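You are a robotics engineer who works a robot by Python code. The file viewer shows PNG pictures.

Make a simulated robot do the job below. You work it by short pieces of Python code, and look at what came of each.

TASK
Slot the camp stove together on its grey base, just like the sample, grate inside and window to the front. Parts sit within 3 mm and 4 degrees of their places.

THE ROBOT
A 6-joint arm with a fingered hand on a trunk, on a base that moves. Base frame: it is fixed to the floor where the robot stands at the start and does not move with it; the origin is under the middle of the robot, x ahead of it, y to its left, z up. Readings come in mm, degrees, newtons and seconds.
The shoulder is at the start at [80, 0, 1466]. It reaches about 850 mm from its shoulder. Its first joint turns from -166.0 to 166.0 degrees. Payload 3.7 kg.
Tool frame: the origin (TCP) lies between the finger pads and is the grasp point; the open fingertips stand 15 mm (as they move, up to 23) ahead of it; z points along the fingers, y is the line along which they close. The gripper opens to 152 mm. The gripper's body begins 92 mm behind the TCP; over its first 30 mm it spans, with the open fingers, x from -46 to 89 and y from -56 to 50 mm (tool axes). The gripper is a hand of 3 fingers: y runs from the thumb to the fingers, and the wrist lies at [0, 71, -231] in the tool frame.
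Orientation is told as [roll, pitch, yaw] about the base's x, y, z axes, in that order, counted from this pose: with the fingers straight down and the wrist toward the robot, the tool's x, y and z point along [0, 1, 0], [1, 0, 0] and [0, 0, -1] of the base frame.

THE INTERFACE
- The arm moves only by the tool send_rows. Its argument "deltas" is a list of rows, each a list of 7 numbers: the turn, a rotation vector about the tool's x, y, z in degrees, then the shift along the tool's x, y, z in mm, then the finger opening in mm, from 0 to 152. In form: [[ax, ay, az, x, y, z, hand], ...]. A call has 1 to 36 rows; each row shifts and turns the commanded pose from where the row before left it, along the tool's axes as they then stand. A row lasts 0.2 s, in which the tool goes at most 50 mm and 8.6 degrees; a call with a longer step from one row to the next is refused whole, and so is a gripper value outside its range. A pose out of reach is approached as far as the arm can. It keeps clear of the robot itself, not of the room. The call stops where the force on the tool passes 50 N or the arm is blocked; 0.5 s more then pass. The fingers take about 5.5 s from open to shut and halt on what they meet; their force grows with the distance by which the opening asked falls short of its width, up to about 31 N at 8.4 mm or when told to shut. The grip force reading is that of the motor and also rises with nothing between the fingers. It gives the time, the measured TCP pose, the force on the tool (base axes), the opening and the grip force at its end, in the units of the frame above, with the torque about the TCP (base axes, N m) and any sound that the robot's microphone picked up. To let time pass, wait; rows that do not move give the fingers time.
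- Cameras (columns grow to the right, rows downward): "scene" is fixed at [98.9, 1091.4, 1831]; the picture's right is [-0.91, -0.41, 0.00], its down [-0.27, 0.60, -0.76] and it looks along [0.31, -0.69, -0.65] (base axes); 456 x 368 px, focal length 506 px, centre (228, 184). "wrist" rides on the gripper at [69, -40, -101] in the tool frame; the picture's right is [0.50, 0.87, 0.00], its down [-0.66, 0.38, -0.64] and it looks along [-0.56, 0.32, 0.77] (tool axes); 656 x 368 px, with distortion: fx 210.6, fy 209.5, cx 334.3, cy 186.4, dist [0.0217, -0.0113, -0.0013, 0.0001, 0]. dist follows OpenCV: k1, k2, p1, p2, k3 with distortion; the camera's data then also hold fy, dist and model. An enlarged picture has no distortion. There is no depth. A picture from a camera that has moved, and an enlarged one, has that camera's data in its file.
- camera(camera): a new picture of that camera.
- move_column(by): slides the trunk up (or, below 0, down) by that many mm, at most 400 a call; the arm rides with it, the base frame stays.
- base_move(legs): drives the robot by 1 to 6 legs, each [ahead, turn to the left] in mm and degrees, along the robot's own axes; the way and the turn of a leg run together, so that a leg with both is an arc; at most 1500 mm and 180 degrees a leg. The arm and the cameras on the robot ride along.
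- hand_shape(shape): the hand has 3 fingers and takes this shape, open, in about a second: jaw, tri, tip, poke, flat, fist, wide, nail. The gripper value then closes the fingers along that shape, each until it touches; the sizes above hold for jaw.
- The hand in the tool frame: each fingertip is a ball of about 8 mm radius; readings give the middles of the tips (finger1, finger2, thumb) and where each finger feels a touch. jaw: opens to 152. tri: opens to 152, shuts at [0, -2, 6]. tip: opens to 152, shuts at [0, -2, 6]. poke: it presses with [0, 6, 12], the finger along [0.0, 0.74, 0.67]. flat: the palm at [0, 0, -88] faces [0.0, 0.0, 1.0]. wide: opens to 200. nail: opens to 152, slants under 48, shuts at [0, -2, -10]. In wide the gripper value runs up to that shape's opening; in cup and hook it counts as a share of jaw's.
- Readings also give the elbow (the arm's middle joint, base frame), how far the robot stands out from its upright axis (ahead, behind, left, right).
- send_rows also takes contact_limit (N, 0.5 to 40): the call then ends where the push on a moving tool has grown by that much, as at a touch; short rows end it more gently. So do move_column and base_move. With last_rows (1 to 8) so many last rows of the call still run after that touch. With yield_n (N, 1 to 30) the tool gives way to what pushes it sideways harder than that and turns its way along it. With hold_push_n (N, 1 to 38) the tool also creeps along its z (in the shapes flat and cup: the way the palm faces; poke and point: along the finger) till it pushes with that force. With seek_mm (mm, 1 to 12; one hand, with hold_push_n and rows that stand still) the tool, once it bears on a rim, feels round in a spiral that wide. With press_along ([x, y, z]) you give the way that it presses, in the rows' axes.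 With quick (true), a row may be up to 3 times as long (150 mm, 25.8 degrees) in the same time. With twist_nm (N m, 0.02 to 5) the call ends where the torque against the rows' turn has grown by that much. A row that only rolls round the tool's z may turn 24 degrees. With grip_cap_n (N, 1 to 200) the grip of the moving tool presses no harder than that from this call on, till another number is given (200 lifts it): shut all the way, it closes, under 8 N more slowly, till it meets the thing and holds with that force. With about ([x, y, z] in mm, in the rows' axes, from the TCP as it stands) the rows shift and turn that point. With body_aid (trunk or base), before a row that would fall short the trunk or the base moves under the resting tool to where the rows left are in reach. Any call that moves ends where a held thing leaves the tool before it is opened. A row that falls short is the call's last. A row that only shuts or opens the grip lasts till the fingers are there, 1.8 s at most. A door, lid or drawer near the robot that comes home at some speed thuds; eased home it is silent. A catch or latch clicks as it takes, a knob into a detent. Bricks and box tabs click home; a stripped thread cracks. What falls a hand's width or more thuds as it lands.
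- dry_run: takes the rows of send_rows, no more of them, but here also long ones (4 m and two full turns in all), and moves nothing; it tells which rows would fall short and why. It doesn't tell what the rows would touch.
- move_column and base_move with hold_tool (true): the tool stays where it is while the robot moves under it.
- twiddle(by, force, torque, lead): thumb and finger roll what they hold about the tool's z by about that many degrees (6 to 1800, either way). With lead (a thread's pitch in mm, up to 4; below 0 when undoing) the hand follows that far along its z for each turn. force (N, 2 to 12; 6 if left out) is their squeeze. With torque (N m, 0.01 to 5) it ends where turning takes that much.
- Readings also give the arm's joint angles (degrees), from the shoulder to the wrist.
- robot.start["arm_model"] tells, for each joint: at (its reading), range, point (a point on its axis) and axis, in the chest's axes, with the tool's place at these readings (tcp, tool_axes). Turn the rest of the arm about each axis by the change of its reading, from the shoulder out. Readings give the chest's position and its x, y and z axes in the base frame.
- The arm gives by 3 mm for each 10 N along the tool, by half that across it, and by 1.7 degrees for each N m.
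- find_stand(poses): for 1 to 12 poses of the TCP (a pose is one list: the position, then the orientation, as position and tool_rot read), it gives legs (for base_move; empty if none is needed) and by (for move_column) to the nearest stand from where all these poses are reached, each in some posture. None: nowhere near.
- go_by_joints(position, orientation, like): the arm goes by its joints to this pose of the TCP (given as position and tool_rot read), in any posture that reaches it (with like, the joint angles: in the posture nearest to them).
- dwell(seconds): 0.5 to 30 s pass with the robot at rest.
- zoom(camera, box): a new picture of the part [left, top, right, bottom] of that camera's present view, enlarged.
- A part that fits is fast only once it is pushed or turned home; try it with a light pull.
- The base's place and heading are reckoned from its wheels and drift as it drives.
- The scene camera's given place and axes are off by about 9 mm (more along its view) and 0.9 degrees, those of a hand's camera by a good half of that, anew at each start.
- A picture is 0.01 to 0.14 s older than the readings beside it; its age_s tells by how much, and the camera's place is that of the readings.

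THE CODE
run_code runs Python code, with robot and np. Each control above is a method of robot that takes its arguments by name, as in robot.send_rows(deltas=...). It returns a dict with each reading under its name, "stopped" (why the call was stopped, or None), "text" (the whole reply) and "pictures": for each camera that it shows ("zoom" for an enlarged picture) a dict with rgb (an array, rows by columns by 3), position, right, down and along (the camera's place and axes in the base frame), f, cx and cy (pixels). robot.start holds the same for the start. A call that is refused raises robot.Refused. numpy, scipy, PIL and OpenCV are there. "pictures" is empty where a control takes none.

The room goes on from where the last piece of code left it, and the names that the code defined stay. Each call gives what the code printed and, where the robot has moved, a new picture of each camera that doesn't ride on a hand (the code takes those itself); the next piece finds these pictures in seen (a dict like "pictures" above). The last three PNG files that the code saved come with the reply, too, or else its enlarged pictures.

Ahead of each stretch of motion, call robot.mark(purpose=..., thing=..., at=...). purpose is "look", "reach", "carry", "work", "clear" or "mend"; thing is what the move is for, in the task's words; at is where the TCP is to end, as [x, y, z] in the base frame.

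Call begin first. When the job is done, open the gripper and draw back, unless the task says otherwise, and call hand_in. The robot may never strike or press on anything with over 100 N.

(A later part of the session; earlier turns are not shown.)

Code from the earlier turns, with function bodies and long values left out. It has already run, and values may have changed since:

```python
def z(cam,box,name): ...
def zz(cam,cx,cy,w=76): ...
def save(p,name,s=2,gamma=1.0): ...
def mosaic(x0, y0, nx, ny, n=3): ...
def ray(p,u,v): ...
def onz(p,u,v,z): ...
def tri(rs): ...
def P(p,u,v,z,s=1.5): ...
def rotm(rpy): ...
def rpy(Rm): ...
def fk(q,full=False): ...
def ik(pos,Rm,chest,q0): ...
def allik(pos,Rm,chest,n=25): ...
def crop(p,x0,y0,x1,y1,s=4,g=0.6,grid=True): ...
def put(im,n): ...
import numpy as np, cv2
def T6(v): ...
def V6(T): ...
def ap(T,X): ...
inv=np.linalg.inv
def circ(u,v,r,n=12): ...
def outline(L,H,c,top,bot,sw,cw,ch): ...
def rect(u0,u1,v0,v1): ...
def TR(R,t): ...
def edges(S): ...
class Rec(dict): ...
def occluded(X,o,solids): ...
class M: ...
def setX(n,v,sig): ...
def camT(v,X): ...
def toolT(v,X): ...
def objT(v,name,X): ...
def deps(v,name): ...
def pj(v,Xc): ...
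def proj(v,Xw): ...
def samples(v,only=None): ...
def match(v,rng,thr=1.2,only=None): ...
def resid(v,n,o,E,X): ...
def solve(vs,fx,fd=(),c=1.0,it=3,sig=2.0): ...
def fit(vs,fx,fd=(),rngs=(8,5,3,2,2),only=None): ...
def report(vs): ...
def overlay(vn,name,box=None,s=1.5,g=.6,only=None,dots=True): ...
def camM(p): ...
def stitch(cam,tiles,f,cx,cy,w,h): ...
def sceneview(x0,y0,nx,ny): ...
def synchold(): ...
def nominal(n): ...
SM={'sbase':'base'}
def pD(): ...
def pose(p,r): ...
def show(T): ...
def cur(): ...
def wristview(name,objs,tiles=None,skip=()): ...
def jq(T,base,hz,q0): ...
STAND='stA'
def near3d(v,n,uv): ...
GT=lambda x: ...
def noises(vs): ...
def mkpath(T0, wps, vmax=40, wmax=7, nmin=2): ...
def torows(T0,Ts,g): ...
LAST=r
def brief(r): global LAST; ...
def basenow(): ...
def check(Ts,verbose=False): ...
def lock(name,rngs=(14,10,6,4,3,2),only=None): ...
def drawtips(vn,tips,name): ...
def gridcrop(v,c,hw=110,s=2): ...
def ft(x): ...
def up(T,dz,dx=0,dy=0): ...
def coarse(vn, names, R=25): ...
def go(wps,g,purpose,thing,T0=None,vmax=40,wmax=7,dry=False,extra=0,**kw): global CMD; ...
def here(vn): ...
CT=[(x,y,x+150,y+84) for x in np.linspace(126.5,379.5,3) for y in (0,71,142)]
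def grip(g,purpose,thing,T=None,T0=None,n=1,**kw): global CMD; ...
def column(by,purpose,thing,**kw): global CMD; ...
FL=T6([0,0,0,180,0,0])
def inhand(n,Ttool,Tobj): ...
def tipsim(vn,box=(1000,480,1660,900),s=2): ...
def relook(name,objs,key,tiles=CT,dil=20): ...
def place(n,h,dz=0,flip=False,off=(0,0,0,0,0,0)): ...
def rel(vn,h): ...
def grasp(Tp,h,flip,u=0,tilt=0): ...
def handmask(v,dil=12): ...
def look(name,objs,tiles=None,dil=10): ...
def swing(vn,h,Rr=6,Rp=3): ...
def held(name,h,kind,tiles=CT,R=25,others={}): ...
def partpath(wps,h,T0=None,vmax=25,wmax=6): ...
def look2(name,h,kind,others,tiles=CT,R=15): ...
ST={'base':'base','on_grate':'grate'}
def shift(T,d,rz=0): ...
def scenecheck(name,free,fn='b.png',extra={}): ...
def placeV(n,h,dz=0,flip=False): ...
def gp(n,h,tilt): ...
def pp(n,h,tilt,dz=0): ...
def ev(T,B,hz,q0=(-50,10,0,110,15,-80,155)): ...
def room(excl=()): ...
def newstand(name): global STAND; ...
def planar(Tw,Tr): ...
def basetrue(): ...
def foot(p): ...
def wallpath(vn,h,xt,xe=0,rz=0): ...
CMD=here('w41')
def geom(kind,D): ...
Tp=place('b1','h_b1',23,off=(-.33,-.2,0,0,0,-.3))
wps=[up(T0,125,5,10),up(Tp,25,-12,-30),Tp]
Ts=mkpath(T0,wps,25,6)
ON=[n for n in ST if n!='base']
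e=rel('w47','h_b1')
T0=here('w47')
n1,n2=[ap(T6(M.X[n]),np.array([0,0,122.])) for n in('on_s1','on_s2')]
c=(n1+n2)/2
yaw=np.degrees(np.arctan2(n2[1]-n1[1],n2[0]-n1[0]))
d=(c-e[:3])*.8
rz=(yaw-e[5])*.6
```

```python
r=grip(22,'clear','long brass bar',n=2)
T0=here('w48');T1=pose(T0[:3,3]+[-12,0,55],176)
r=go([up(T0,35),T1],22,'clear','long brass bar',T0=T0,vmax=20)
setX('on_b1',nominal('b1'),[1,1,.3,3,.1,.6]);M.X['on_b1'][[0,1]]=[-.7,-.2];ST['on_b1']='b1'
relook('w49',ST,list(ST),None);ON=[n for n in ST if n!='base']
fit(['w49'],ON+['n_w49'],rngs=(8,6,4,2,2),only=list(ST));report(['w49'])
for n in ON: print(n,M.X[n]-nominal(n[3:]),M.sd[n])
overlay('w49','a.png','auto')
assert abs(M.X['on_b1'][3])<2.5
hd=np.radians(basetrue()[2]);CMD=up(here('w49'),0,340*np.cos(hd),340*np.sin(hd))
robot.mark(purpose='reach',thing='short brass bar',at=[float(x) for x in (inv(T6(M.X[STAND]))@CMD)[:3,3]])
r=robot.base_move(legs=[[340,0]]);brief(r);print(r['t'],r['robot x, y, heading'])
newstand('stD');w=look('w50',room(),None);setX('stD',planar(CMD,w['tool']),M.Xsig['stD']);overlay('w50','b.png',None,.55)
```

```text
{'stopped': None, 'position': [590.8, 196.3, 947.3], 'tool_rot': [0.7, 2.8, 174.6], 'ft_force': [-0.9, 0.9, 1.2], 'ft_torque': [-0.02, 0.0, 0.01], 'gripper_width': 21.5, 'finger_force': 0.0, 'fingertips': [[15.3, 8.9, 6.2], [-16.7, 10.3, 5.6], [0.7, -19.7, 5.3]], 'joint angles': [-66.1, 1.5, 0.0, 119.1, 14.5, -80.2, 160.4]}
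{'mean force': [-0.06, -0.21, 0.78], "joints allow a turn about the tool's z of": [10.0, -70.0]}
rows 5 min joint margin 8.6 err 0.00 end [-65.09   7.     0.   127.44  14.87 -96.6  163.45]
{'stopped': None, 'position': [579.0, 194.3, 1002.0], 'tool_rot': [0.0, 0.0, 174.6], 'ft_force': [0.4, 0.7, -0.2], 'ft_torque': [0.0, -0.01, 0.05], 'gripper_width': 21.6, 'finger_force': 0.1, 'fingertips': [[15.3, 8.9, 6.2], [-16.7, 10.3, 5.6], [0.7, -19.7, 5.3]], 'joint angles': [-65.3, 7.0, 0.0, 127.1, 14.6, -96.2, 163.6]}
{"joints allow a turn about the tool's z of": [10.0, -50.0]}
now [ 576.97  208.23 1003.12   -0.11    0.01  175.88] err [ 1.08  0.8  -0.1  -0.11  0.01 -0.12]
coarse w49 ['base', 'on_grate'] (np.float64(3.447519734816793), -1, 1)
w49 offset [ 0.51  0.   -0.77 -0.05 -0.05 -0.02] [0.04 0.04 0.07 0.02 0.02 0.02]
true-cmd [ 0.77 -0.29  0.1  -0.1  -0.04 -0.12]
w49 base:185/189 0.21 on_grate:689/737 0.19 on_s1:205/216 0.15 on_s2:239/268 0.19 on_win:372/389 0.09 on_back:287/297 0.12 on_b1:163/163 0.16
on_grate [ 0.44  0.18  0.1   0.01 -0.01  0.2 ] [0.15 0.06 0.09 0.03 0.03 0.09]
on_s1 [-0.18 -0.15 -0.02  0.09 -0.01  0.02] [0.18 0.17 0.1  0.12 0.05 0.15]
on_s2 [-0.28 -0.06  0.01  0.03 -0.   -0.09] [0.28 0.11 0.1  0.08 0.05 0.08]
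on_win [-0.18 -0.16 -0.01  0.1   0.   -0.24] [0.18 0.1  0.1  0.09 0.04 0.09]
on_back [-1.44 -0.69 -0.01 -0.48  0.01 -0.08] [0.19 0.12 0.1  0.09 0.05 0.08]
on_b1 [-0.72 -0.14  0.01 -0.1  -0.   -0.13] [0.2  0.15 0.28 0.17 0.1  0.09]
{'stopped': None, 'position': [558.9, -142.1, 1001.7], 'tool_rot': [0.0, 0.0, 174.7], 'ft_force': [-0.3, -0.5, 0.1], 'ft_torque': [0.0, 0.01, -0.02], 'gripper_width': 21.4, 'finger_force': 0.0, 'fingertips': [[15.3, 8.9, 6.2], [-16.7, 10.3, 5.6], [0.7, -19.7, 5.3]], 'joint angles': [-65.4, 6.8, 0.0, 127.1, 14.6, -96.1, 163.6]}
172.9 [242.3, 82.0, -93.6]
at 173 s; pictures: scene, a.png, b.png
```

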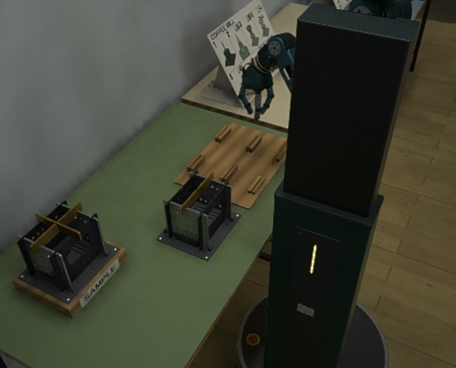

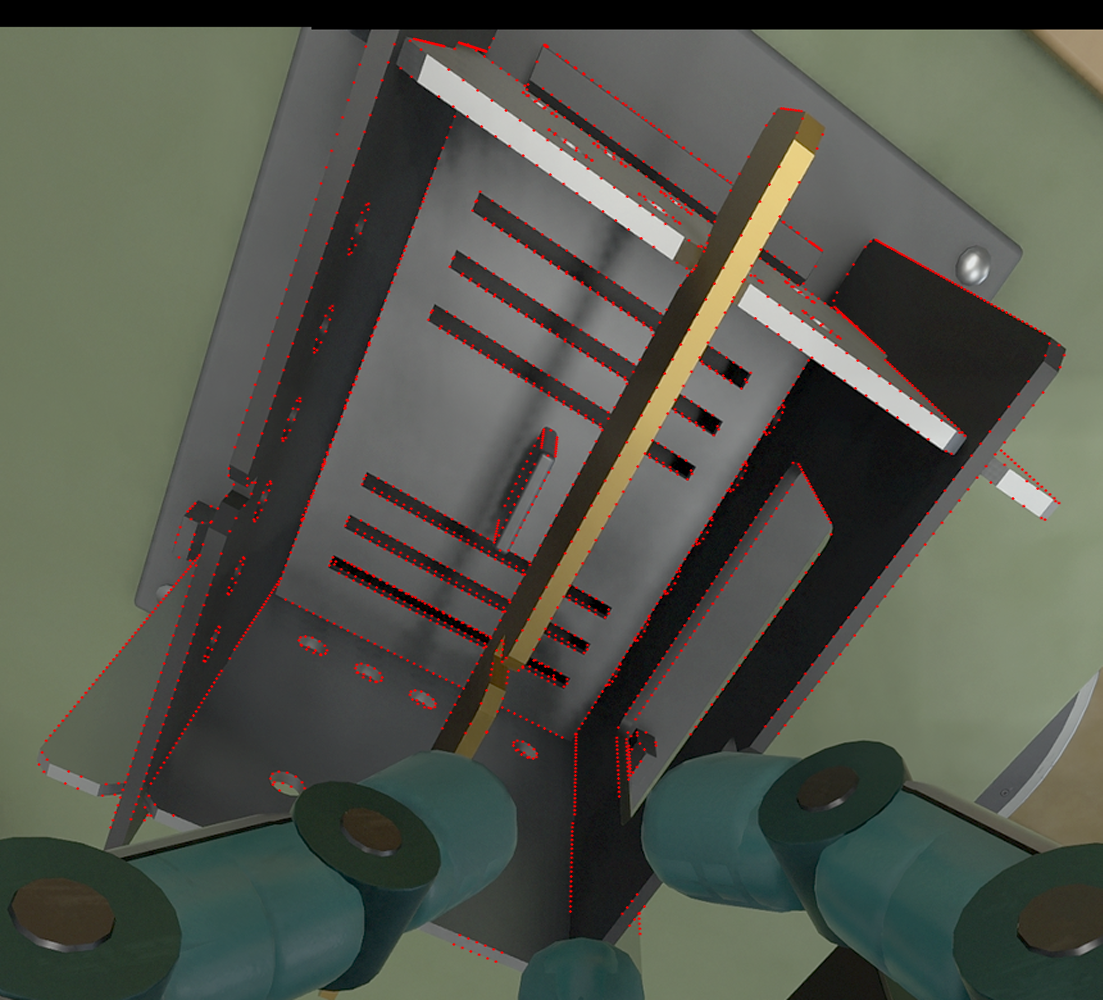

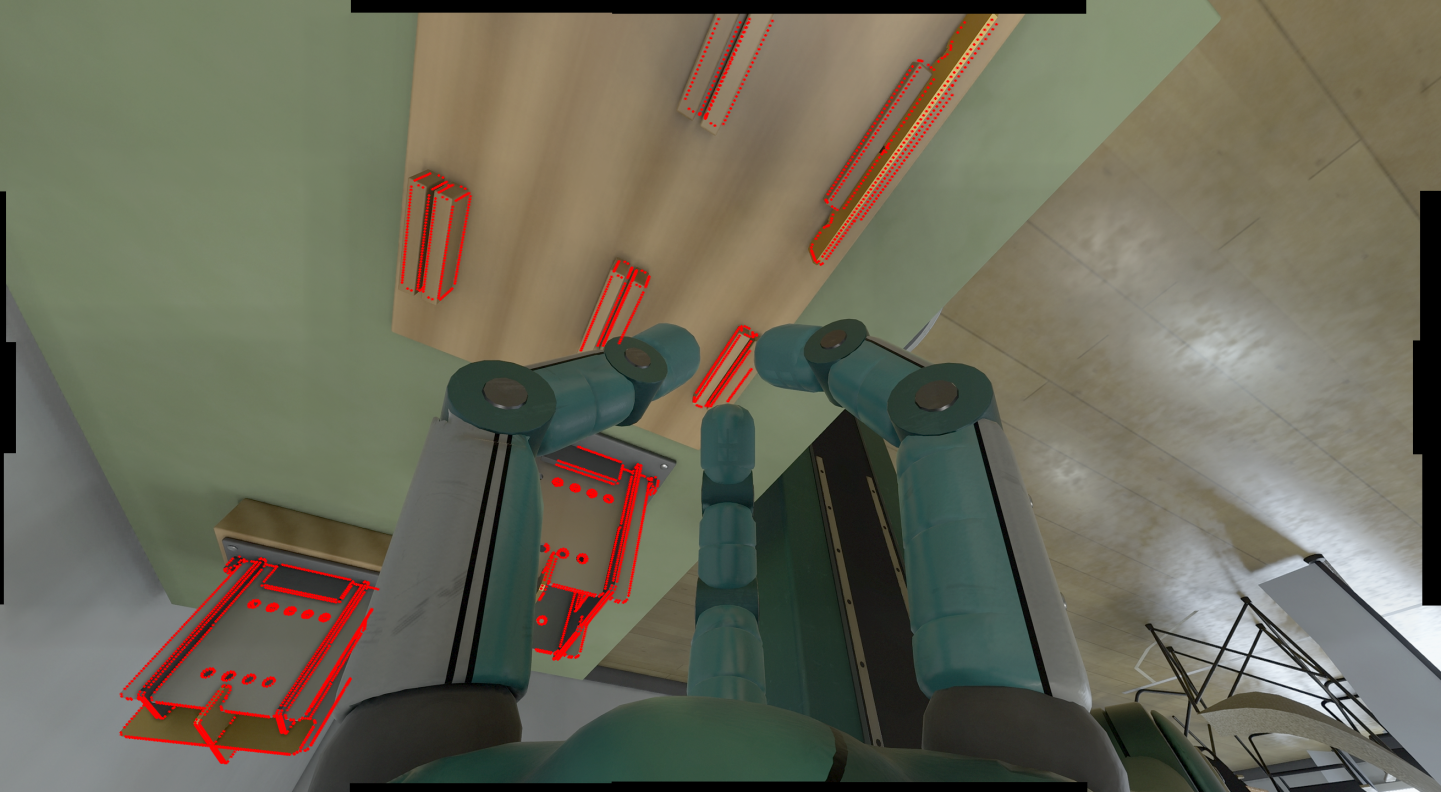

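```python
coarse('w50',['b2'],15);coarse('w50',['on_s2'],12);coarse('w50',list(SM),12);solve(['w50'],['stD','n_w50'],c=20)
fit(['w50'],['stD','n_w50'],rngs=(5,3,2,2));report(['w50']);print(M.X['stD'],M.X['n_w50'],show(here('w50'))-show(CMD))
Tg=grasp(T6(M.X['b2']),23.7,False)@T6([0,.5,0,0,0,0]);print(show(Tg))
Q=basetrue();print(Q,ev(pp('b2',23.7,0,45),Q,1410,(-100,10,0,110,40,-90,120)),ev(pp('b2',23.7,0,15),Q,1410,(-100,10,0,110,40,-90,120)))
r=go([up(Tg,70),Tg],22,'reach','short brass bar',T0=here('w50'),vmax=25)
relook('w51',{'b2':'b2','Hb2':'holdb'},['b2']);overlay('w51','a.png','auto')
```

```text
coarse w50 ['b2'] (np.float64(3.9345064924423228), -6, 1)
coarse w50 ['on_s2'] (np.float64(3.5665614021424434), -3, -1)
coarse w50 ['sbase', 'sm_back'] (np.float64(3.494688173009052), -2, 0)
w50 base:107/109 0.17 on_grate:29/29 0.45 on_s1:78/87 0.31 on_s2:255/258 0.15 on_win:318/350 0.13 on_b1:38/38 0.13 b2:169/169 0.19 sbase:152/153 0.23 sm_back:209/233 0.17 sm_win:305/315 0.22 sm_s1:78/98 0.67 sm_s2:489/508 0.25 sm_b1:189/189 0.14 sm_b2:173/173 0.43 sm_grate:59/59 0.15
[-0.15 -3.16  0.    0.    0.    1.14] [ 0.    0.   -0.34 -0.08 -0.01  0.  ] [-1.23 -1.09 -0.71  0.   -0.05 -0.03]
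[ 491.2  -201.93  837.79   -0.     -0.02  176.24]
(np.float64(238.40902135557755), np.float64(81.9931242648162), np.float64(-92.45070242028845)) [-113.   19.  107.   37. -104.  131.] 0.0 [-113.   17.  103.   36.  -99.  127.] 0.0
rows 10 min joint margin 9.3 err 0.00 end [-45.41  -4.45   0.   102.32  28.16 -68.99 133.34]
{'stopped': None, 'position': [488.1, -207.9, 836.5], 'tool_rot': [0.0, 0.1, 175.4], 'ft_force': [-0.9, -0.5, -0.3], 'ft_torque': [0.0, -0.02, 0.0], 'gripper_width': 21.4, 'finger_force': 0.0, 'fingertips': [[15.3, 8.9, 6.2], [-16.7, 10.3, 5.6], [0.7, -19.7, 5.3]], 'joint angles': [-45.4, -4.2, 0.0, 101.8, 28.3, -68.7, 132.9]}
{"joints allow a turn about the tool's z of": [30.0, -80.0]}
now [ 491.62 -201.61  836.49    0.04    0.09  176.37] err [ 0.41  0.32 -1.3   0.04  0.11  0.13]
coarse w51 ['b2'] (np.float64(3.022778134869675), -6, -8)
w51 offset [-0.26  1.13 -1.15 -0.07 -0.05  0.07] [0.07 0.16 0.46 0.18 0.23 0.09]
true-cmd [-0.52  0.79 -0.15 -0.03  0.04  0.14]
at 175 s; pictures: scene, a.png
```

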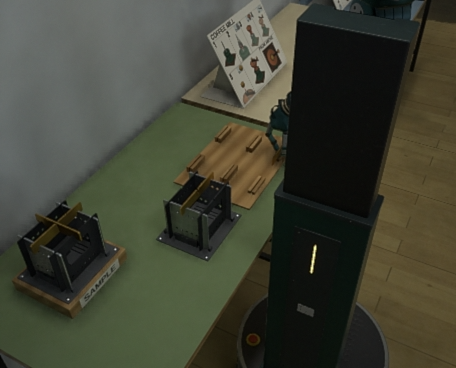

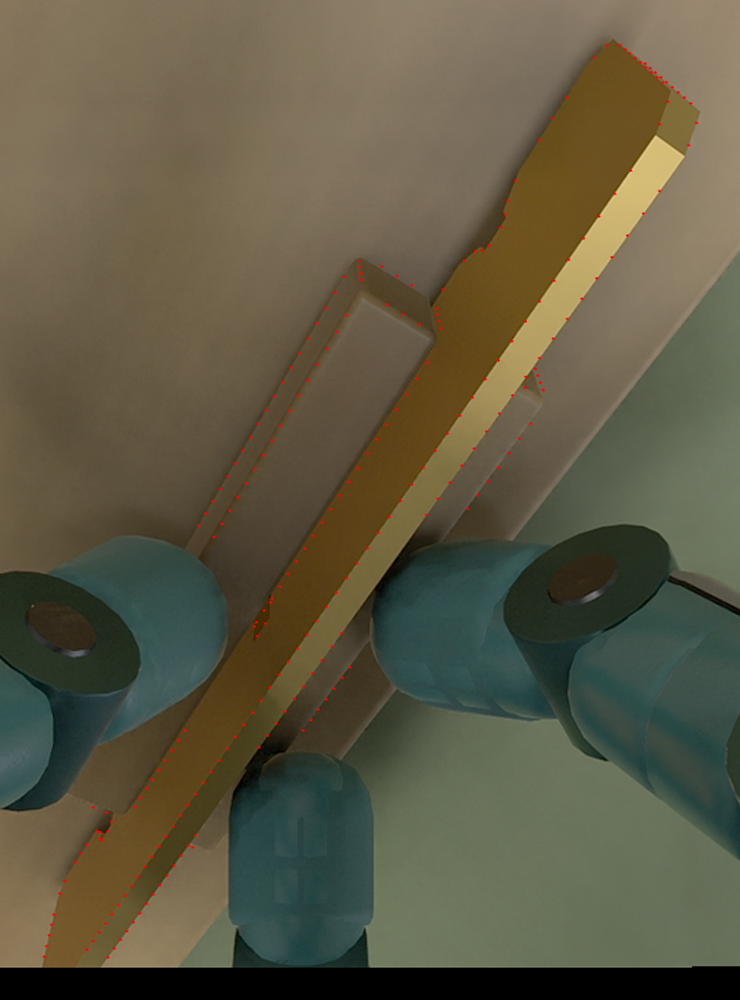

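```python
T0=here('w51');LASTG=22
r=grip(0,'reach','short brass bar',up(T0,0,.2,-.5),T0,n=3,grip_cap_n=10)
inhand('h_b2',CMD,T6(M.X['b2']));print(M.X['h_b2'])
held('w52','h_b2','b2',others={'Hb2':'holdb'});overlay('w52','a.png','auto')
assert abs(M.X['h_b2'][2]+29.6)<1.5 and LAST['finger_force']>8
r=go([up(CMD,20)],0,'carry','short brass bar',vmax=7,extra=3)
look('w53',{'h_b2':'b2'},CT);swing('w53','h_b2',10,3);overlay('w53','b.png','auto')
```

```text
{'stopped': None, 'position': [488.9, -209.2, 836.5], 'tool_rot': [0.1, 0.1, 175.1], 'ft_force': [-0.2, 0.1, -0.7], 'ft_torque': [0.03, 0.0, 0.03], 'gripper_width': 1.6, 'finger_force': 9.7, 'fingertips': [[5.1, 2.8, 4.3], [-5.2, 3.1, 5.0], [0.2, -10.3, 6.0]], 'joint angles': [-45.3, -4.1, 0.0, 101.7, 28.4, -68.7, 132.9]}
{'mean force': [0.15, 0.12, 0.08], 'touch': [None, None, [0.1, -6.4, 7.5]], "joints allow a turn about the tool's z of": [30.0, -80.0]}
[  0.3    4.81 -29.55  -0.04  -0.03  -0.14]
h_b2 inl 0.99 [  0.28   3.82 -28.94  -3.09  -0.45  -0.06] [0.16 0.24 0.94 0.26 0.43 0.14] world [ 496.31 -202.38  807.82   -3.01   -0.51  -93.79]
w52 h_b2:129/130 0.10
rows 8 min joint margin 36.9 err 0.00 end [-45.11  -4.14   0.   106.37  27.71 -73.03 135.1 ]
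{'stopped': None, 'position': [489.1, -208.2, 856.4], 'tool_rot': [0.1, 0.1, 175.1], 'ft_force': [0.1, -0.3, -0.4], 'ft_torque': [0.02, -0.02, -0.01], 'gripper_width': 2.2, 'finger_force': 9.4, 'fingertips': [[5.7, 2.9, 5.3], [-5.9, 3.4, 5.5], [0.2, -10.3, 6.0]], 'joint angles': [-45.5, -4.0, 0.0, 105.9, 27.6, -72.4, 135.2]}
{'mean force': [-0.14, -0.04, -0.87], 'touch': [None, None, [0.1, -6.1, 5.6]], "joints allow a turn about the tool's z of": [30.0, -70.0]}
now [ 491.59 -200.82  857.19   -0.01    0.03  176.39] err [ 0.7   0.82 -0.45  0.02  0.01  0.  ]
h_b2 inl 0.98 [  0.33   3.12 -28.98  -4.05  -0.75  -0.18] [0.17 0.23 0.88 0.21 0.45 0.15] world [ 495.42 -201.77  827.82   -3.99   -0.8   -93.87]
at 179 s; pictures: scene, a.png, b.png
```

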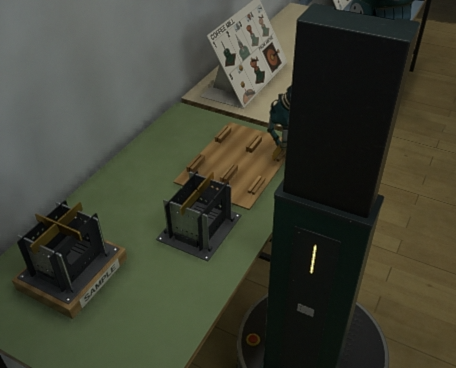

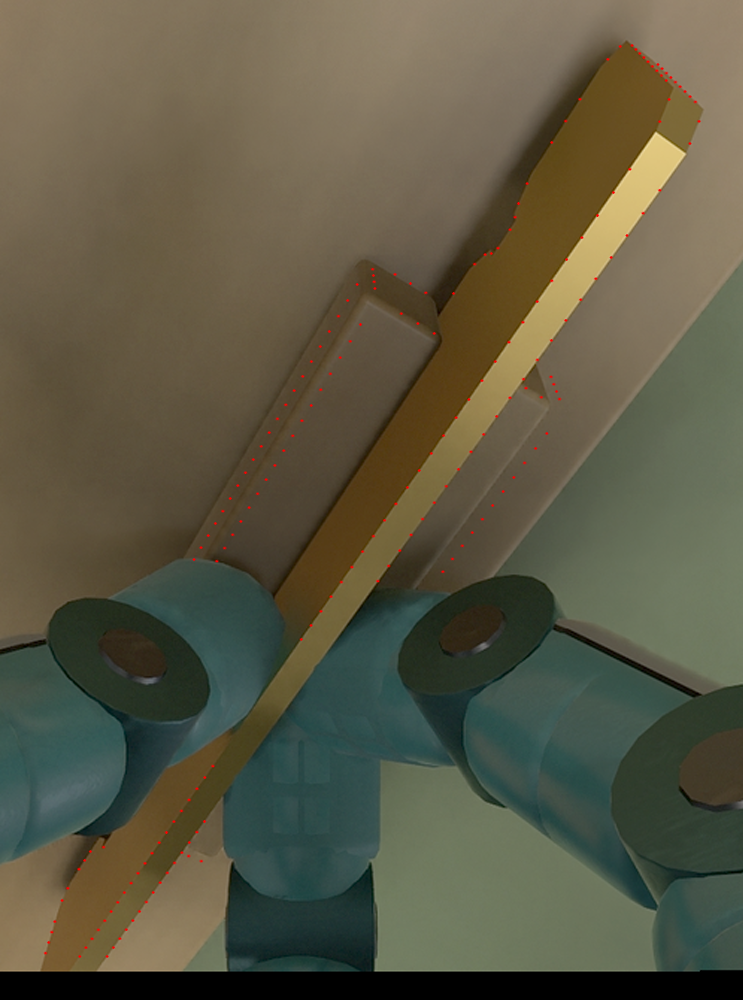

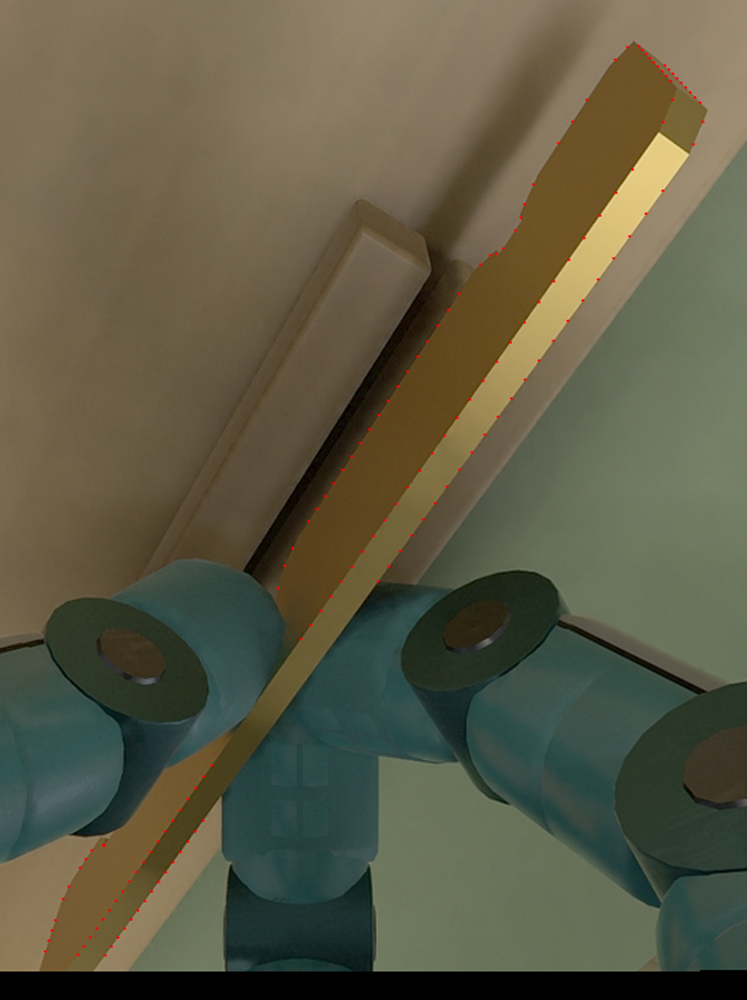

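```python
Tp=place('b2','h_b2',37,off=(-.4,-.3,0,0,0,-.2));print(show(Tp))
T0=CMD;wps=[pose([515,-150,975],195),up(Tp,22,-8,-70),Tp]
Ts=mkpath(T0,wps,25,6)
for T in Ts:
    for u in(-70,70):
        p=ap(inv(T6(M.X['base']))@T@FL@T6(M.X['h_b2']),np.array([u,0,0.]));assert p[1]<-100 or p[2]>149,p
check(Ts,True)
```

```text
[592.26 201.67 986.11  -0.74   4.05 -93.82]
[ 492.44 -198.25  865.02   -0.03    0.02  177.59] [-46.98  -4.29   0.   108.13  27.72 -74.67 135.45] 0.0
[ 495.66 -190.79  879.44   -0.03    0.04 -179.85] [-48.09  -4.12   0.   111.11  28.07 -78.1  135.68] 0.0
[ 500.79 -177.84  899.96   -0.03    0.09 -175.63] [-50.01  -3.71   0.   115.22  28.83 -83.07 135.92] 0.0
[ 506.26 -162.73  918.86   -0.05    0.19 -170.95] [-52.3   -3.15   0.   118.86  29.85 -87.74 136.08] 0.0
[ 512.02 -145.57  935.82   -0.07    0.34 -165.87] [-54.97  -2.46   0.   122.    31.08 -92.03 136.18] 0.0
[ 517.98 -126.55  950.59   -0.1     0.52 -160.43] [-58.02  -1.67   0.   124.58  32.47 -95.85 136.25] 0.0
[ 524.07 -105.97  963.03   -0.14    0.75 -154.73] [-61.42  -0.8    0.   126.56  33.94 -99.13 136.27] 0.0
[ 530.2   -84.17  973.15   -0.19    1.01 -148.84] [ -65.12    0.14    0.    127.91   35.44 -101.85  136.2 ] 0.0
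[ 536.27  -61.66  980.98   -0.24    1.3  -142.89] [ -69.02    1.14    0.    128.63   36.9  -104.    136.  ] 0.0
[ 542.23  -38.73  986.76   -0.29    1.61 -136.94] [ -73.03    2.21    0.    128.73   38.28 -105.63  135.63] 0.0
[ 548.08  -15.45  990.76   -0.35    1.93 -131.  ] [ -77.11    3.36    0.    128.24   39.59 -106.83  135.04] 0.0
[ 553.89    8.3   993.49   -0.41    2.27 -125.06] [ -81.24    4.65    0.    127.19   40.81 -107.68  134.25] 0.0
[ 559.62   32.35  995.72   -0.47    2.6  -119.33] [ -85.37    6.12    0.    125.73   41.87 -108.29  133.44] 0.0
[ 565.2    56.47  997.4    -0.53    2.91 -113.91] [ -89.43    7.74    0.    123.88   42.74 -108.62  132.6 ] 0.0
[ 570.6    80.68  998.42   -0.58    3.19 -108.87] [ -93.38    9.45    0.    121.66   43.4  -108.65  131.71] 0.0
[ 575.76  104.95  998.63   -0.63    3.45 -104.28] [ -97.2    11.22    0.    119.08   43.8  -108.32  130.78] 0.0
[ 580.63  129.27  997.85   -0.67    3.68 -100.26] [-100.89   12.98    0.    116.2    43.91 -107.57  129.86] 0.0
[585.12 153.59 995.8   -0.71   3.87 -96.98] [-104.45   14.66    0.    113.08   43.65 -106.28  129.05] 0.0
[589.07 177.8  992.09  -0.73   4.   -94.7 ] [-107.88   16.16    0.    109.8    42.92 -104.28  128.53] 0.0
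[591.3  193.78 988.4   -0.74   4.04 -93.92] [-110.13   16.98    0.    107.6    42.1  -102.44  128.49] 0.0
[592.26 201.67 986.11  -0.74   4.05 -93.82] [-111.24   17.32    0.    106.51   41.57 -101.32  128.61] 0.0
rows 21 min joint margin 6.3 err 0.00 end [-111.24   17.32    0.    106.51   41.57 -101.32  128.61]
at 179 s; pictures: none, as the robot has not moved
```

```python
r=go(wps,0,'carry','short brass bar',T0=T0,vmax=25,wmax=6,extra=2)
look2('w54','h_b2','b2',ST,None);overlay('w54','a.png',(600,0,2200,1100),.9)
```

```text
rows 23 min joint margin 6.2 err 0.00 end [-109.87   17.28    0.    106.57   41.67 -101.47  128.48]
{'stopped': None, 'position': [599.1, 193.8, 985.1], 'tool_rot': [-0.9, 3.8, -95.1], 'ft_force': [-0.3, 0.2, 0.0], 'ft_torque': [0.02, -0.01, 0.03], 'gripper_width': 2.2, 'finger_force': 10.4, 'fingertips': [[5.7, 2.9, 5.3], [-5.9, 3.4, 5.5], [0.2, -10.3, 6.0]], 'joint angles': [-109.9, 17.5, 0.0, 105.7, 41.3, -101.1, 128.2]}
{'mean force': [-0.12, 0.26, -0.96], 'touch': [None, None, [0.4, -6.2, 6.9]], "joints allow a turn about the tool's z of": [50.0, -20.0]}
now [594.06 201.45 984.62  -0.87   3.77 -93.98] err [ 1.8  -0.21 -1.48 -0.13 -0.27 -0.16]
h_b2 inl 0.98 [  0.33   3.08 -28.48  -4.57  -0.68  -0.26] [0.18 0.36 1.31 0.25 0.52 0.18] world [594.76 206.93 956.64  -0.79   0.22  -4.21]
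w54 h_b2:129/130 0.12
coarse w54 ['base', 'on_grate'] (np.float64(3.606705886722532), -2, 0)
w54 offset [ 0.37  0.23 -0.65  0.02 -0.01  0.01] [0.04 0.05 0.06 0.02 0.02 0.02]
w54 h_b2:129/130 0.12 base:100/101 0.36 on_grate:580/596 0.26 on_s1:312/320 0.18 on_s2:302/302 0.34 on_win:156/156 0.27 on_back:410/422 0.15 on_b1:146/147 0.18
rel [  2.16  -0.31 150.78  -0.76   0.24  -0.42] true-cmd [ 2.63  0.01 -0.61 -0.16 -0.24 -0.17]
at 184 s; pictures: scene, a.png
```

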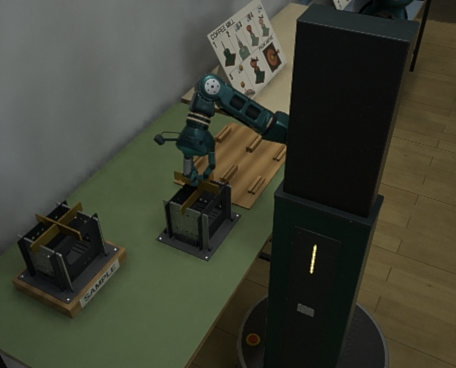

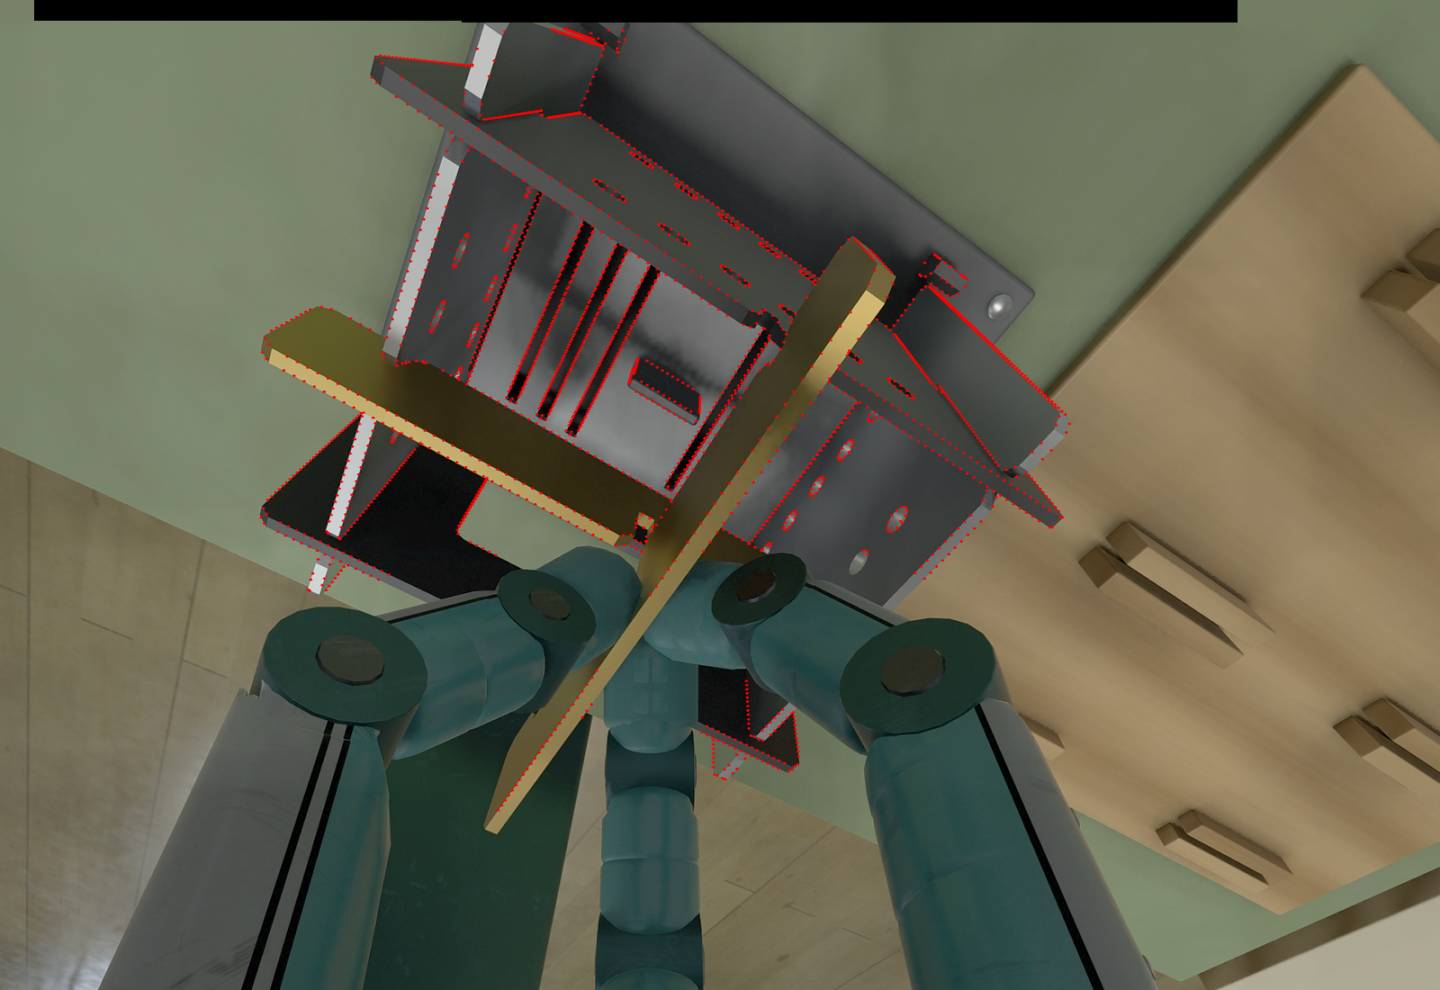

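```python
e=rel('w54','h_b2');T0=here('w54')
r=go([shift(T0,[-2.1,0,146-e[2]])],0,'carry','short brass bar',T0=T0,vmax=4,extra=2)
look2('w55','h_b2','b2',ST,None);overlay('w55','a.png',(600,0,2200,1100),.9)
setX('on_b2',rel('w55','h_b2'),[.4,.4,1,.3,.6,.3]);scenecheck('sc5',['on_b2'],'b.png',{'on_b2':'b2'})
```

```text
rows 5 min joint margin 13.8 err 0.00 end [-109.97   17.08    0.    105.68   41.3  -100.74  128.  ]
{'stopped': None, 'position': [596.7, 193.8, 979.1], 'tool_rot': [-0.9, 3.8, -95.1], 'ft_force': [-0.4, -0.3, 0.0], 'ft_torque': [0.04, -0.01, 0.03], 'gripper_width': 2.2, 'finger_force': 9.5, 'fingertips': [[5.7, 2.9, 5.3], [-5.9, 3.4, 5.5], [0.2, -10.3, 6.0]], 'joint angles': [-109.9, 16.8, 0.0, 105.7, 41.3, -100.4, 127.7]}
{'mean force': [-0.55, 0.04, -0.4], 'touch': [None, None, [0.2, -6.1, 6.1]], "joints allow a turn about the tool's z of": [50.0, -20.0]}
now [592.93 202.07 980.67  -0.85   3.81 -94.11] err [ 0.14  0.25 -0.04  0.05  0.01 -0.13]
h_b2 inl 0.98 [  0.3    3.1  -28.39  -4.59  -0.6   -0.28] [0.18 0.38 1.38 0.25 0.51 0.18] world [592.98 207.24 951.76  -0.78   0.29  -4.3 ]
w55 h_b2:129/130 0.13
coarse w55 ['base', 'on_grate'] (np.float64(3.5261950616220066), -4, -3)
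w55 offset [-0.02  1.16 -0.72  0.08  0.02 -0.03] [0.03 0.05 0.06 0.02 0.02 0.02]
w55 h_b2:129/130 0.13 base:98/98 0.34 on_grate:622/641 0.28 on_s1:257/268 0.18 on_s2:304/306 0.36 on_win:150/150 0.27 on_back:406/419 0.17 on_b1:141/142 0.22
rel [ -0.02  -1.02 145.91  -0.7    0.27  -0.47] true-cmd [-0.13 -0.76 -0.19  0.04  0.08 -0.03]
sc5 base:226/228 0.20 on_grate:215/215 0.41 on_s1:469/472 0.20 on_s2:248/272 0.35 on_win:580/590 0.50 on_back:286/326 0.48 on_b1:171/171 0.39 on_b2:166/168 0.19
on_b2 [-0.21 -0.99 31.11 -0.65  0.29 -0.5 ] [0.24 0.32 0.35 0.25 0.22 0.18]
at 185 s; pictures: scene, a.png, b.png
```

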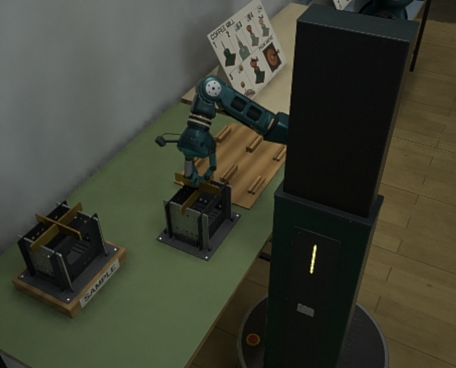

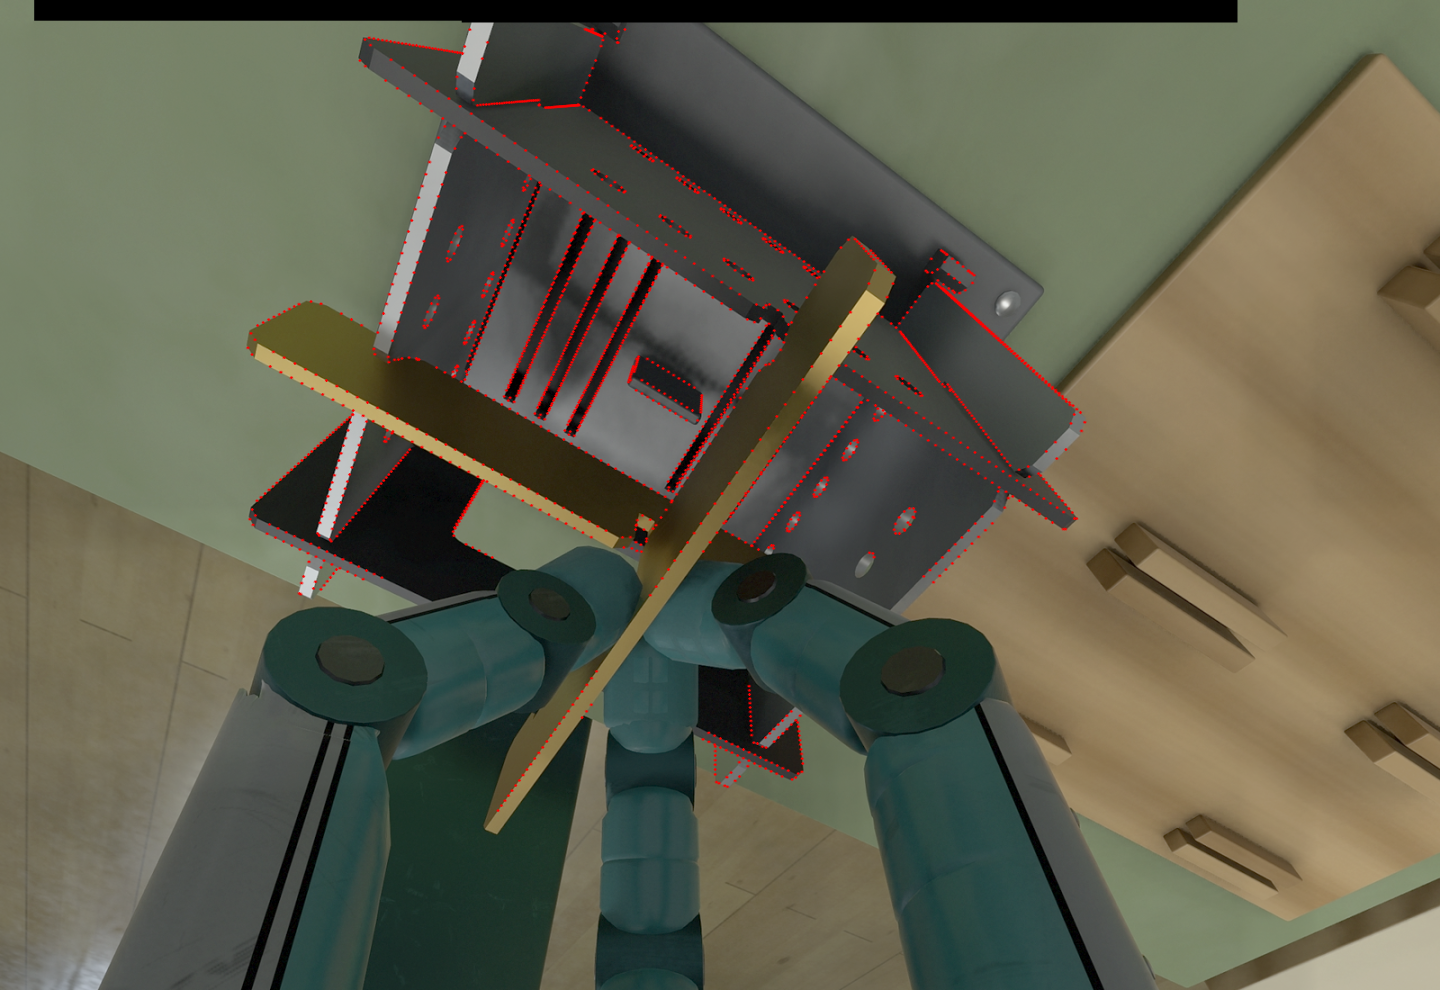

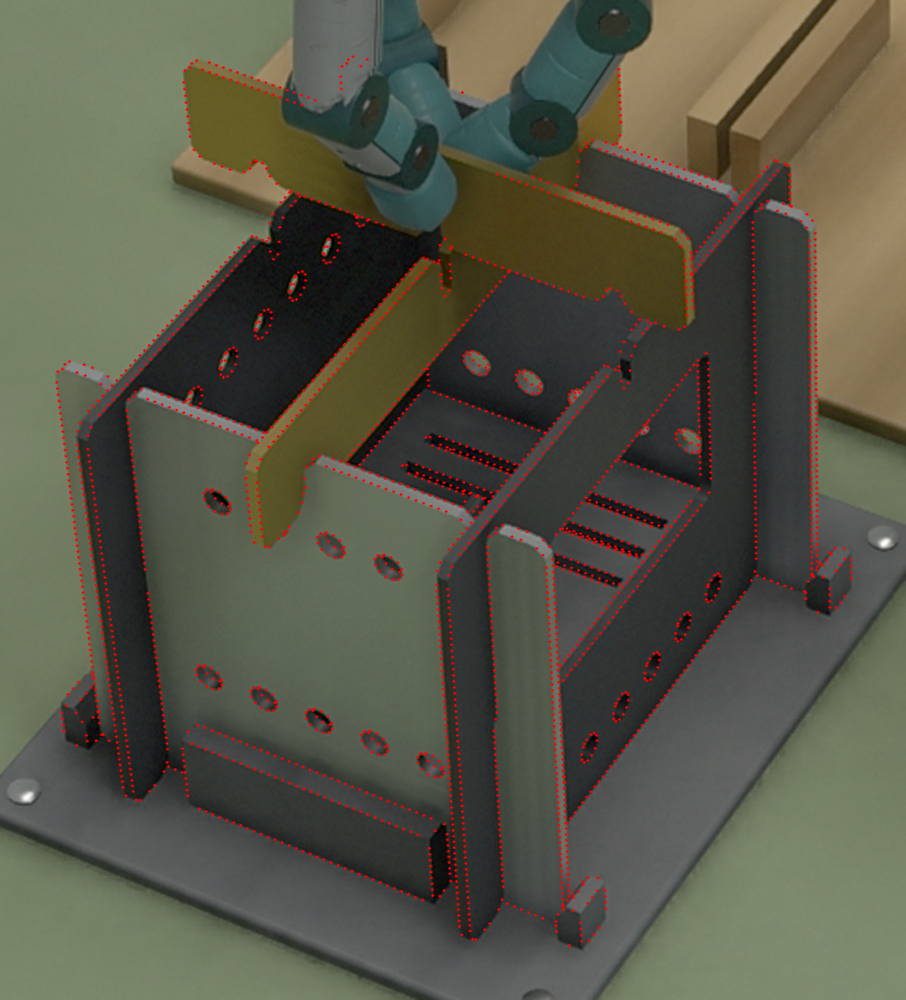

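```python
T0=here('w55');print(ap(inv(T6(M.X['base'])),T0[:3,3]))
r=go([shift(T0,[-.3,.5,-3]),shift(T0,[-.3,.5,-16.5])],0,'carry','short brass bar',T0=T0,vmax=2.5,extra=2,contact_limit=2.5)
look2('w56','h_b2','b2',ST,None);overlay('w56','a.png',(600,0,2200,1100),.9)
setX('on_b2',rel('w56','h_b2'),[.4,.4,1,.3,.6,.3]);scenecheck('sc6',['on_b2'],'b.png',{'on_b2':'b2'})
```

```text
[  0.08  -6.04 174.03]
rows 11 min joint margin 14.4 err 0.00 end [-109.89   15.87    0.    103.57   41.    -98.19  125.73]
{'stopped': "stopped in row 10: the force on the tool changed by as much as was asked; the commanded pose now lies on the row's line, as far along as the tool got", 'position': [595.9, 194.8, 964.9], 'tool_rot': [-0.8, 3.9, -95.0], 'ft_force': [-0.5, -1.2, 0.9], 'ft_torque': [0.01, 0.02, -0.01], 'gripper_width': 2.3, 'finger_force': 9.9, 'fingertips': [[5.7, 2.9, 5.3], [-5.9, 3.4, 5.5], [0.2, -10.3, 6.0]], 'joint angles': [-110.2, 15.9, 0.0, 103.7, 40.9, -98.1, 125.9]}
{'touch': [None, None, [0.0, -5.9, 7.3]], "joints allow a turn about the tool's z of": [50.0, -30.0], 'stopped in row 10': "the force on the tool changed by as much as was asked; the commanded pose now lies on the row's line, as far along as the tool got"}
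now [592.72 204.19 966.39  -0.9    3.88 -94.11] err [ 0.32  2.61  2.36 -0.04 -0.   -0.1 ]
h_b2 inl 0.89 [  0.23   3.11 -28.61  -4.37  -0.43  -0.35] [0.18 0.37 1.33 0.27 0.52 0.18] world [592.4  208.86 937.31  -0.48   0.44  -4.31]
w56 h_b2:129/130 0.16
coarse w56 ['base', 'on_grate'] (np.float64(3.610550639990075), -4, -1)
w56 offset [ 0.33  0.88 -0.69  0.04 -0.03  0.02] [0.03 0.04 0.05 0.02 0.02 0.02]
w56 h_b2:129/130 0.16 base:95/96 0.29 on_grate:604/620 0.26 on_s1:250/254 0.27 on_s2:295/298 0.36 on_win:123/123 0.27 on_back:403/413 0.17 on_b1:113/114 0.45
rel [ -0.38   0.83 131.44  -0.43   0.47  -0.52] true-cmd [-0.2  -1.32 -0.13  0.02  0.05  0.1 ]
sc6 base:225/228 0.22 on_grate:214/215 0.40 on_s1:464/472 0.19 on_s2:295/328 0.36 on_win:582/587 0.50 on_back:272/328 0.48 on_b1:139/139 0.34 on_b2:162/169 0.19
on_b2 [-0.52  0.85 16.83 -0.42  0.49 -0.52] [0.25 0.32 0.36 0.26 0.22 0.18]
at 188 s; pictures: scene, a.png, b.png
```

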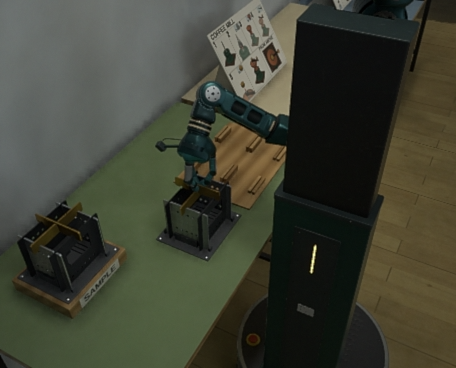

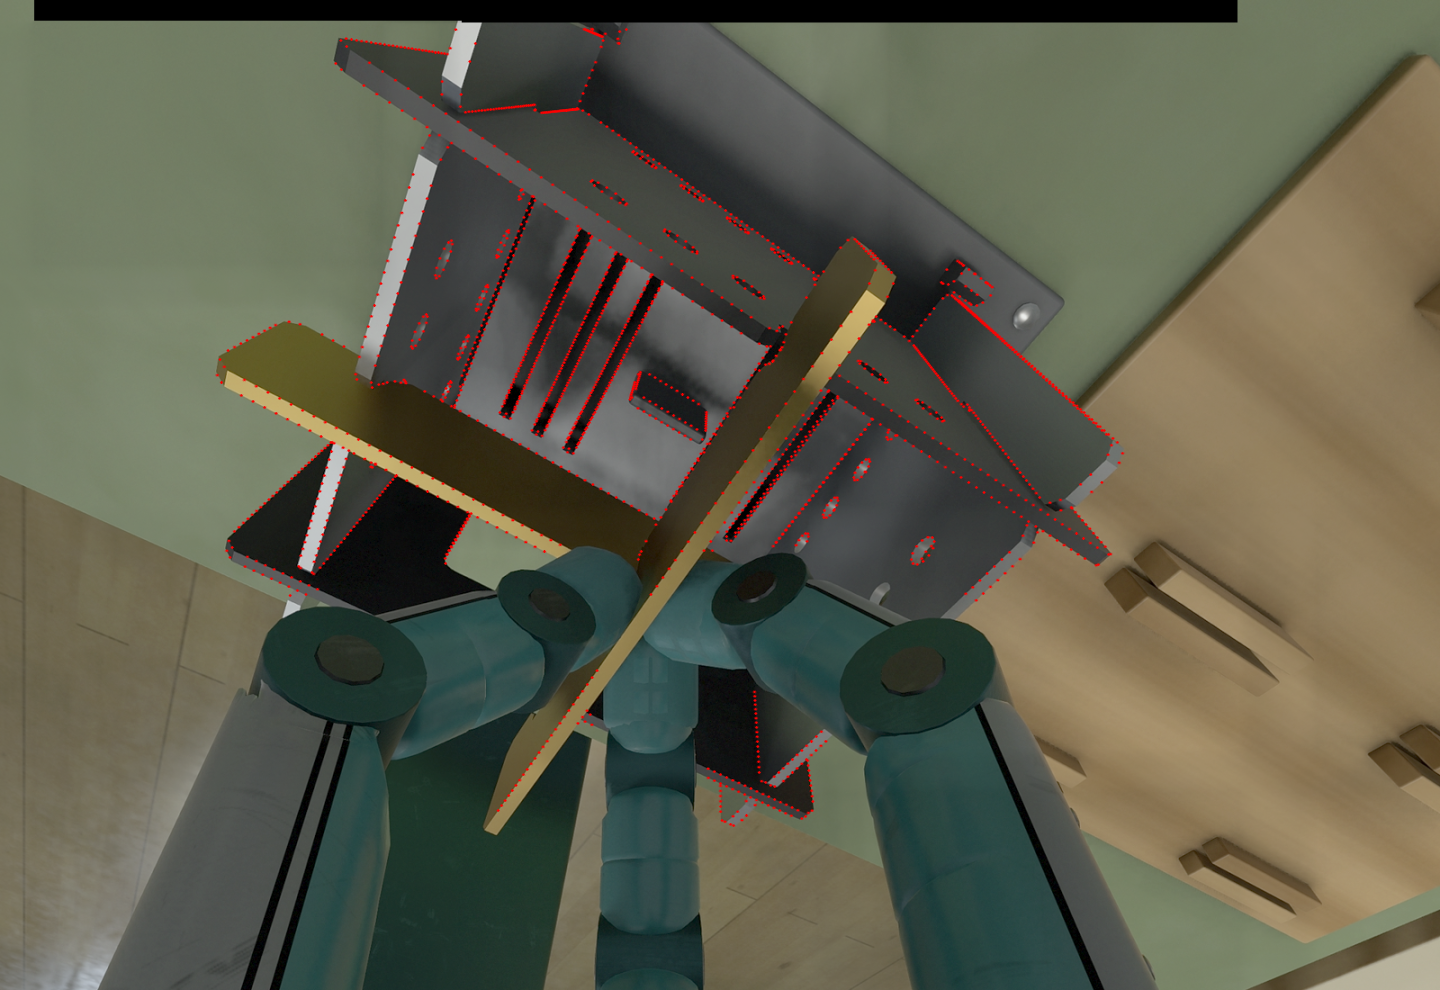

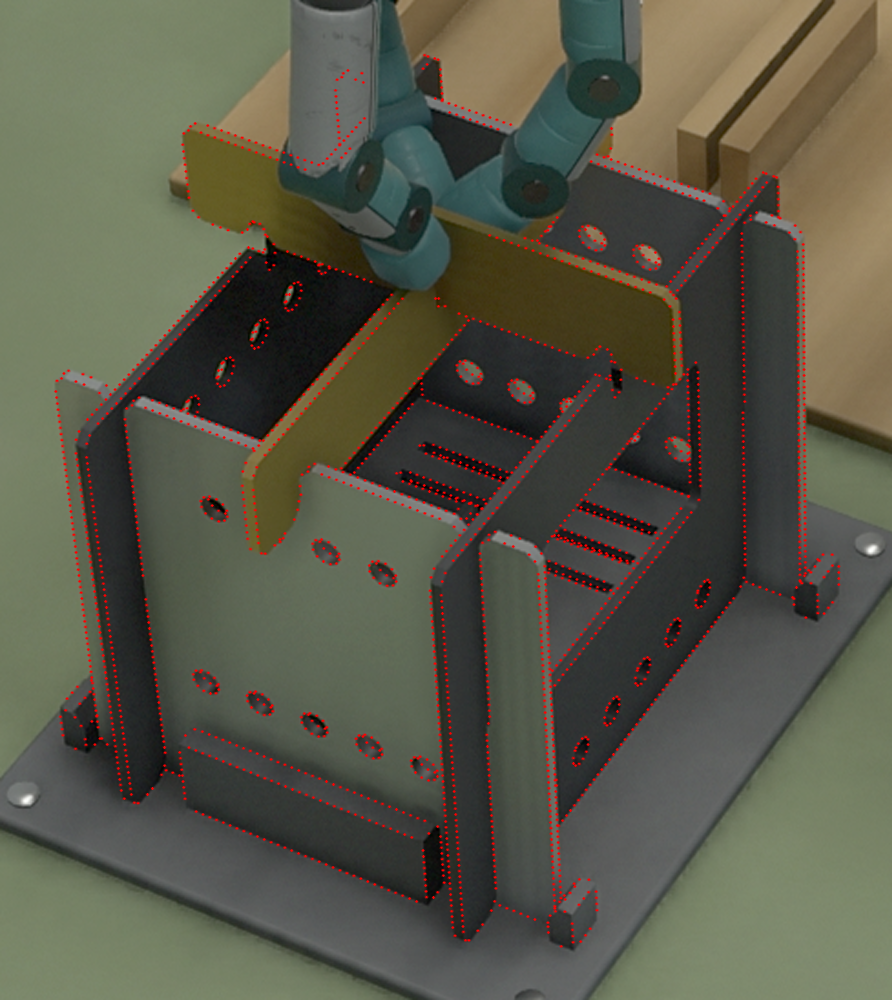

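```python
CMD=here('w56')
r=grip(14,'clear','short brass bar',n=3)
setX('on_b2',nominal('b2'),[1,1,3,3,2,1]);M.X['on_b2'][:2]=[-.5,-.2];ST['on_b2']='b2';ON=[n for n in ST if n!='base']
relook('w57',ST,[n for n in ST if n!='on_b2'],None)
scenecheck('sc7',['on_b2'],'b.png');overlay('w57','a.png',(600,0,2200,1100),.9)
```

```text
{'stopped': None, 'position': [595.9, 194.8, 964.7], 'tool_rot': [-0.8, 3.7, -95.1], 'ft_force': [0.0, -1.1, -0.4], 'ft_torque': [0.0, -0.03, 0.0], 'gripper_width': 12.9, 'finger_force': 0.1, 'fingertips': [[13.6, 8.5, 6.5], [-12.6, 6.9, 5.9], [0.6, -14.7, 5.6]], 'joint angles': [-110.2, 15.9, 0.0, 103.6, 40.8, -98.1, 125.9]}
{'mean force': [-0.16, -0.19, 0.39], "joints allow a turn about the tool's z of": [50.0, -30.0]}
coarse w57 ['base', 'on_grate'] (np.float64(3.1965065436345292), -3, -1)
w57 offset [ 0.92  0.78 -0.86  0.1  -0.42 -0.  ] [0.03 0.05 0.06 0.02 0.02 0.02]
true-cmd [ 0.55  0.06 -0.07 -0.39 -0.06 -0.03]
sc7 base:226/228 0.23 on_grate:214/215 0.37 on_s1:463/472 0.22 on_s2:290/326 0.35 on_win:575/585 0.68 on_back:260/311 0.85 on_b1:129/129 0.52 on_b2:165/167 0.23
on_b2 [-0.86 -0.54  0.09  0.08 -0.04  0.04] [0.56 0.79 0.88 0.53 0.32 0.27]
at 189 s; pictures: scene, b.png, a.png
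```

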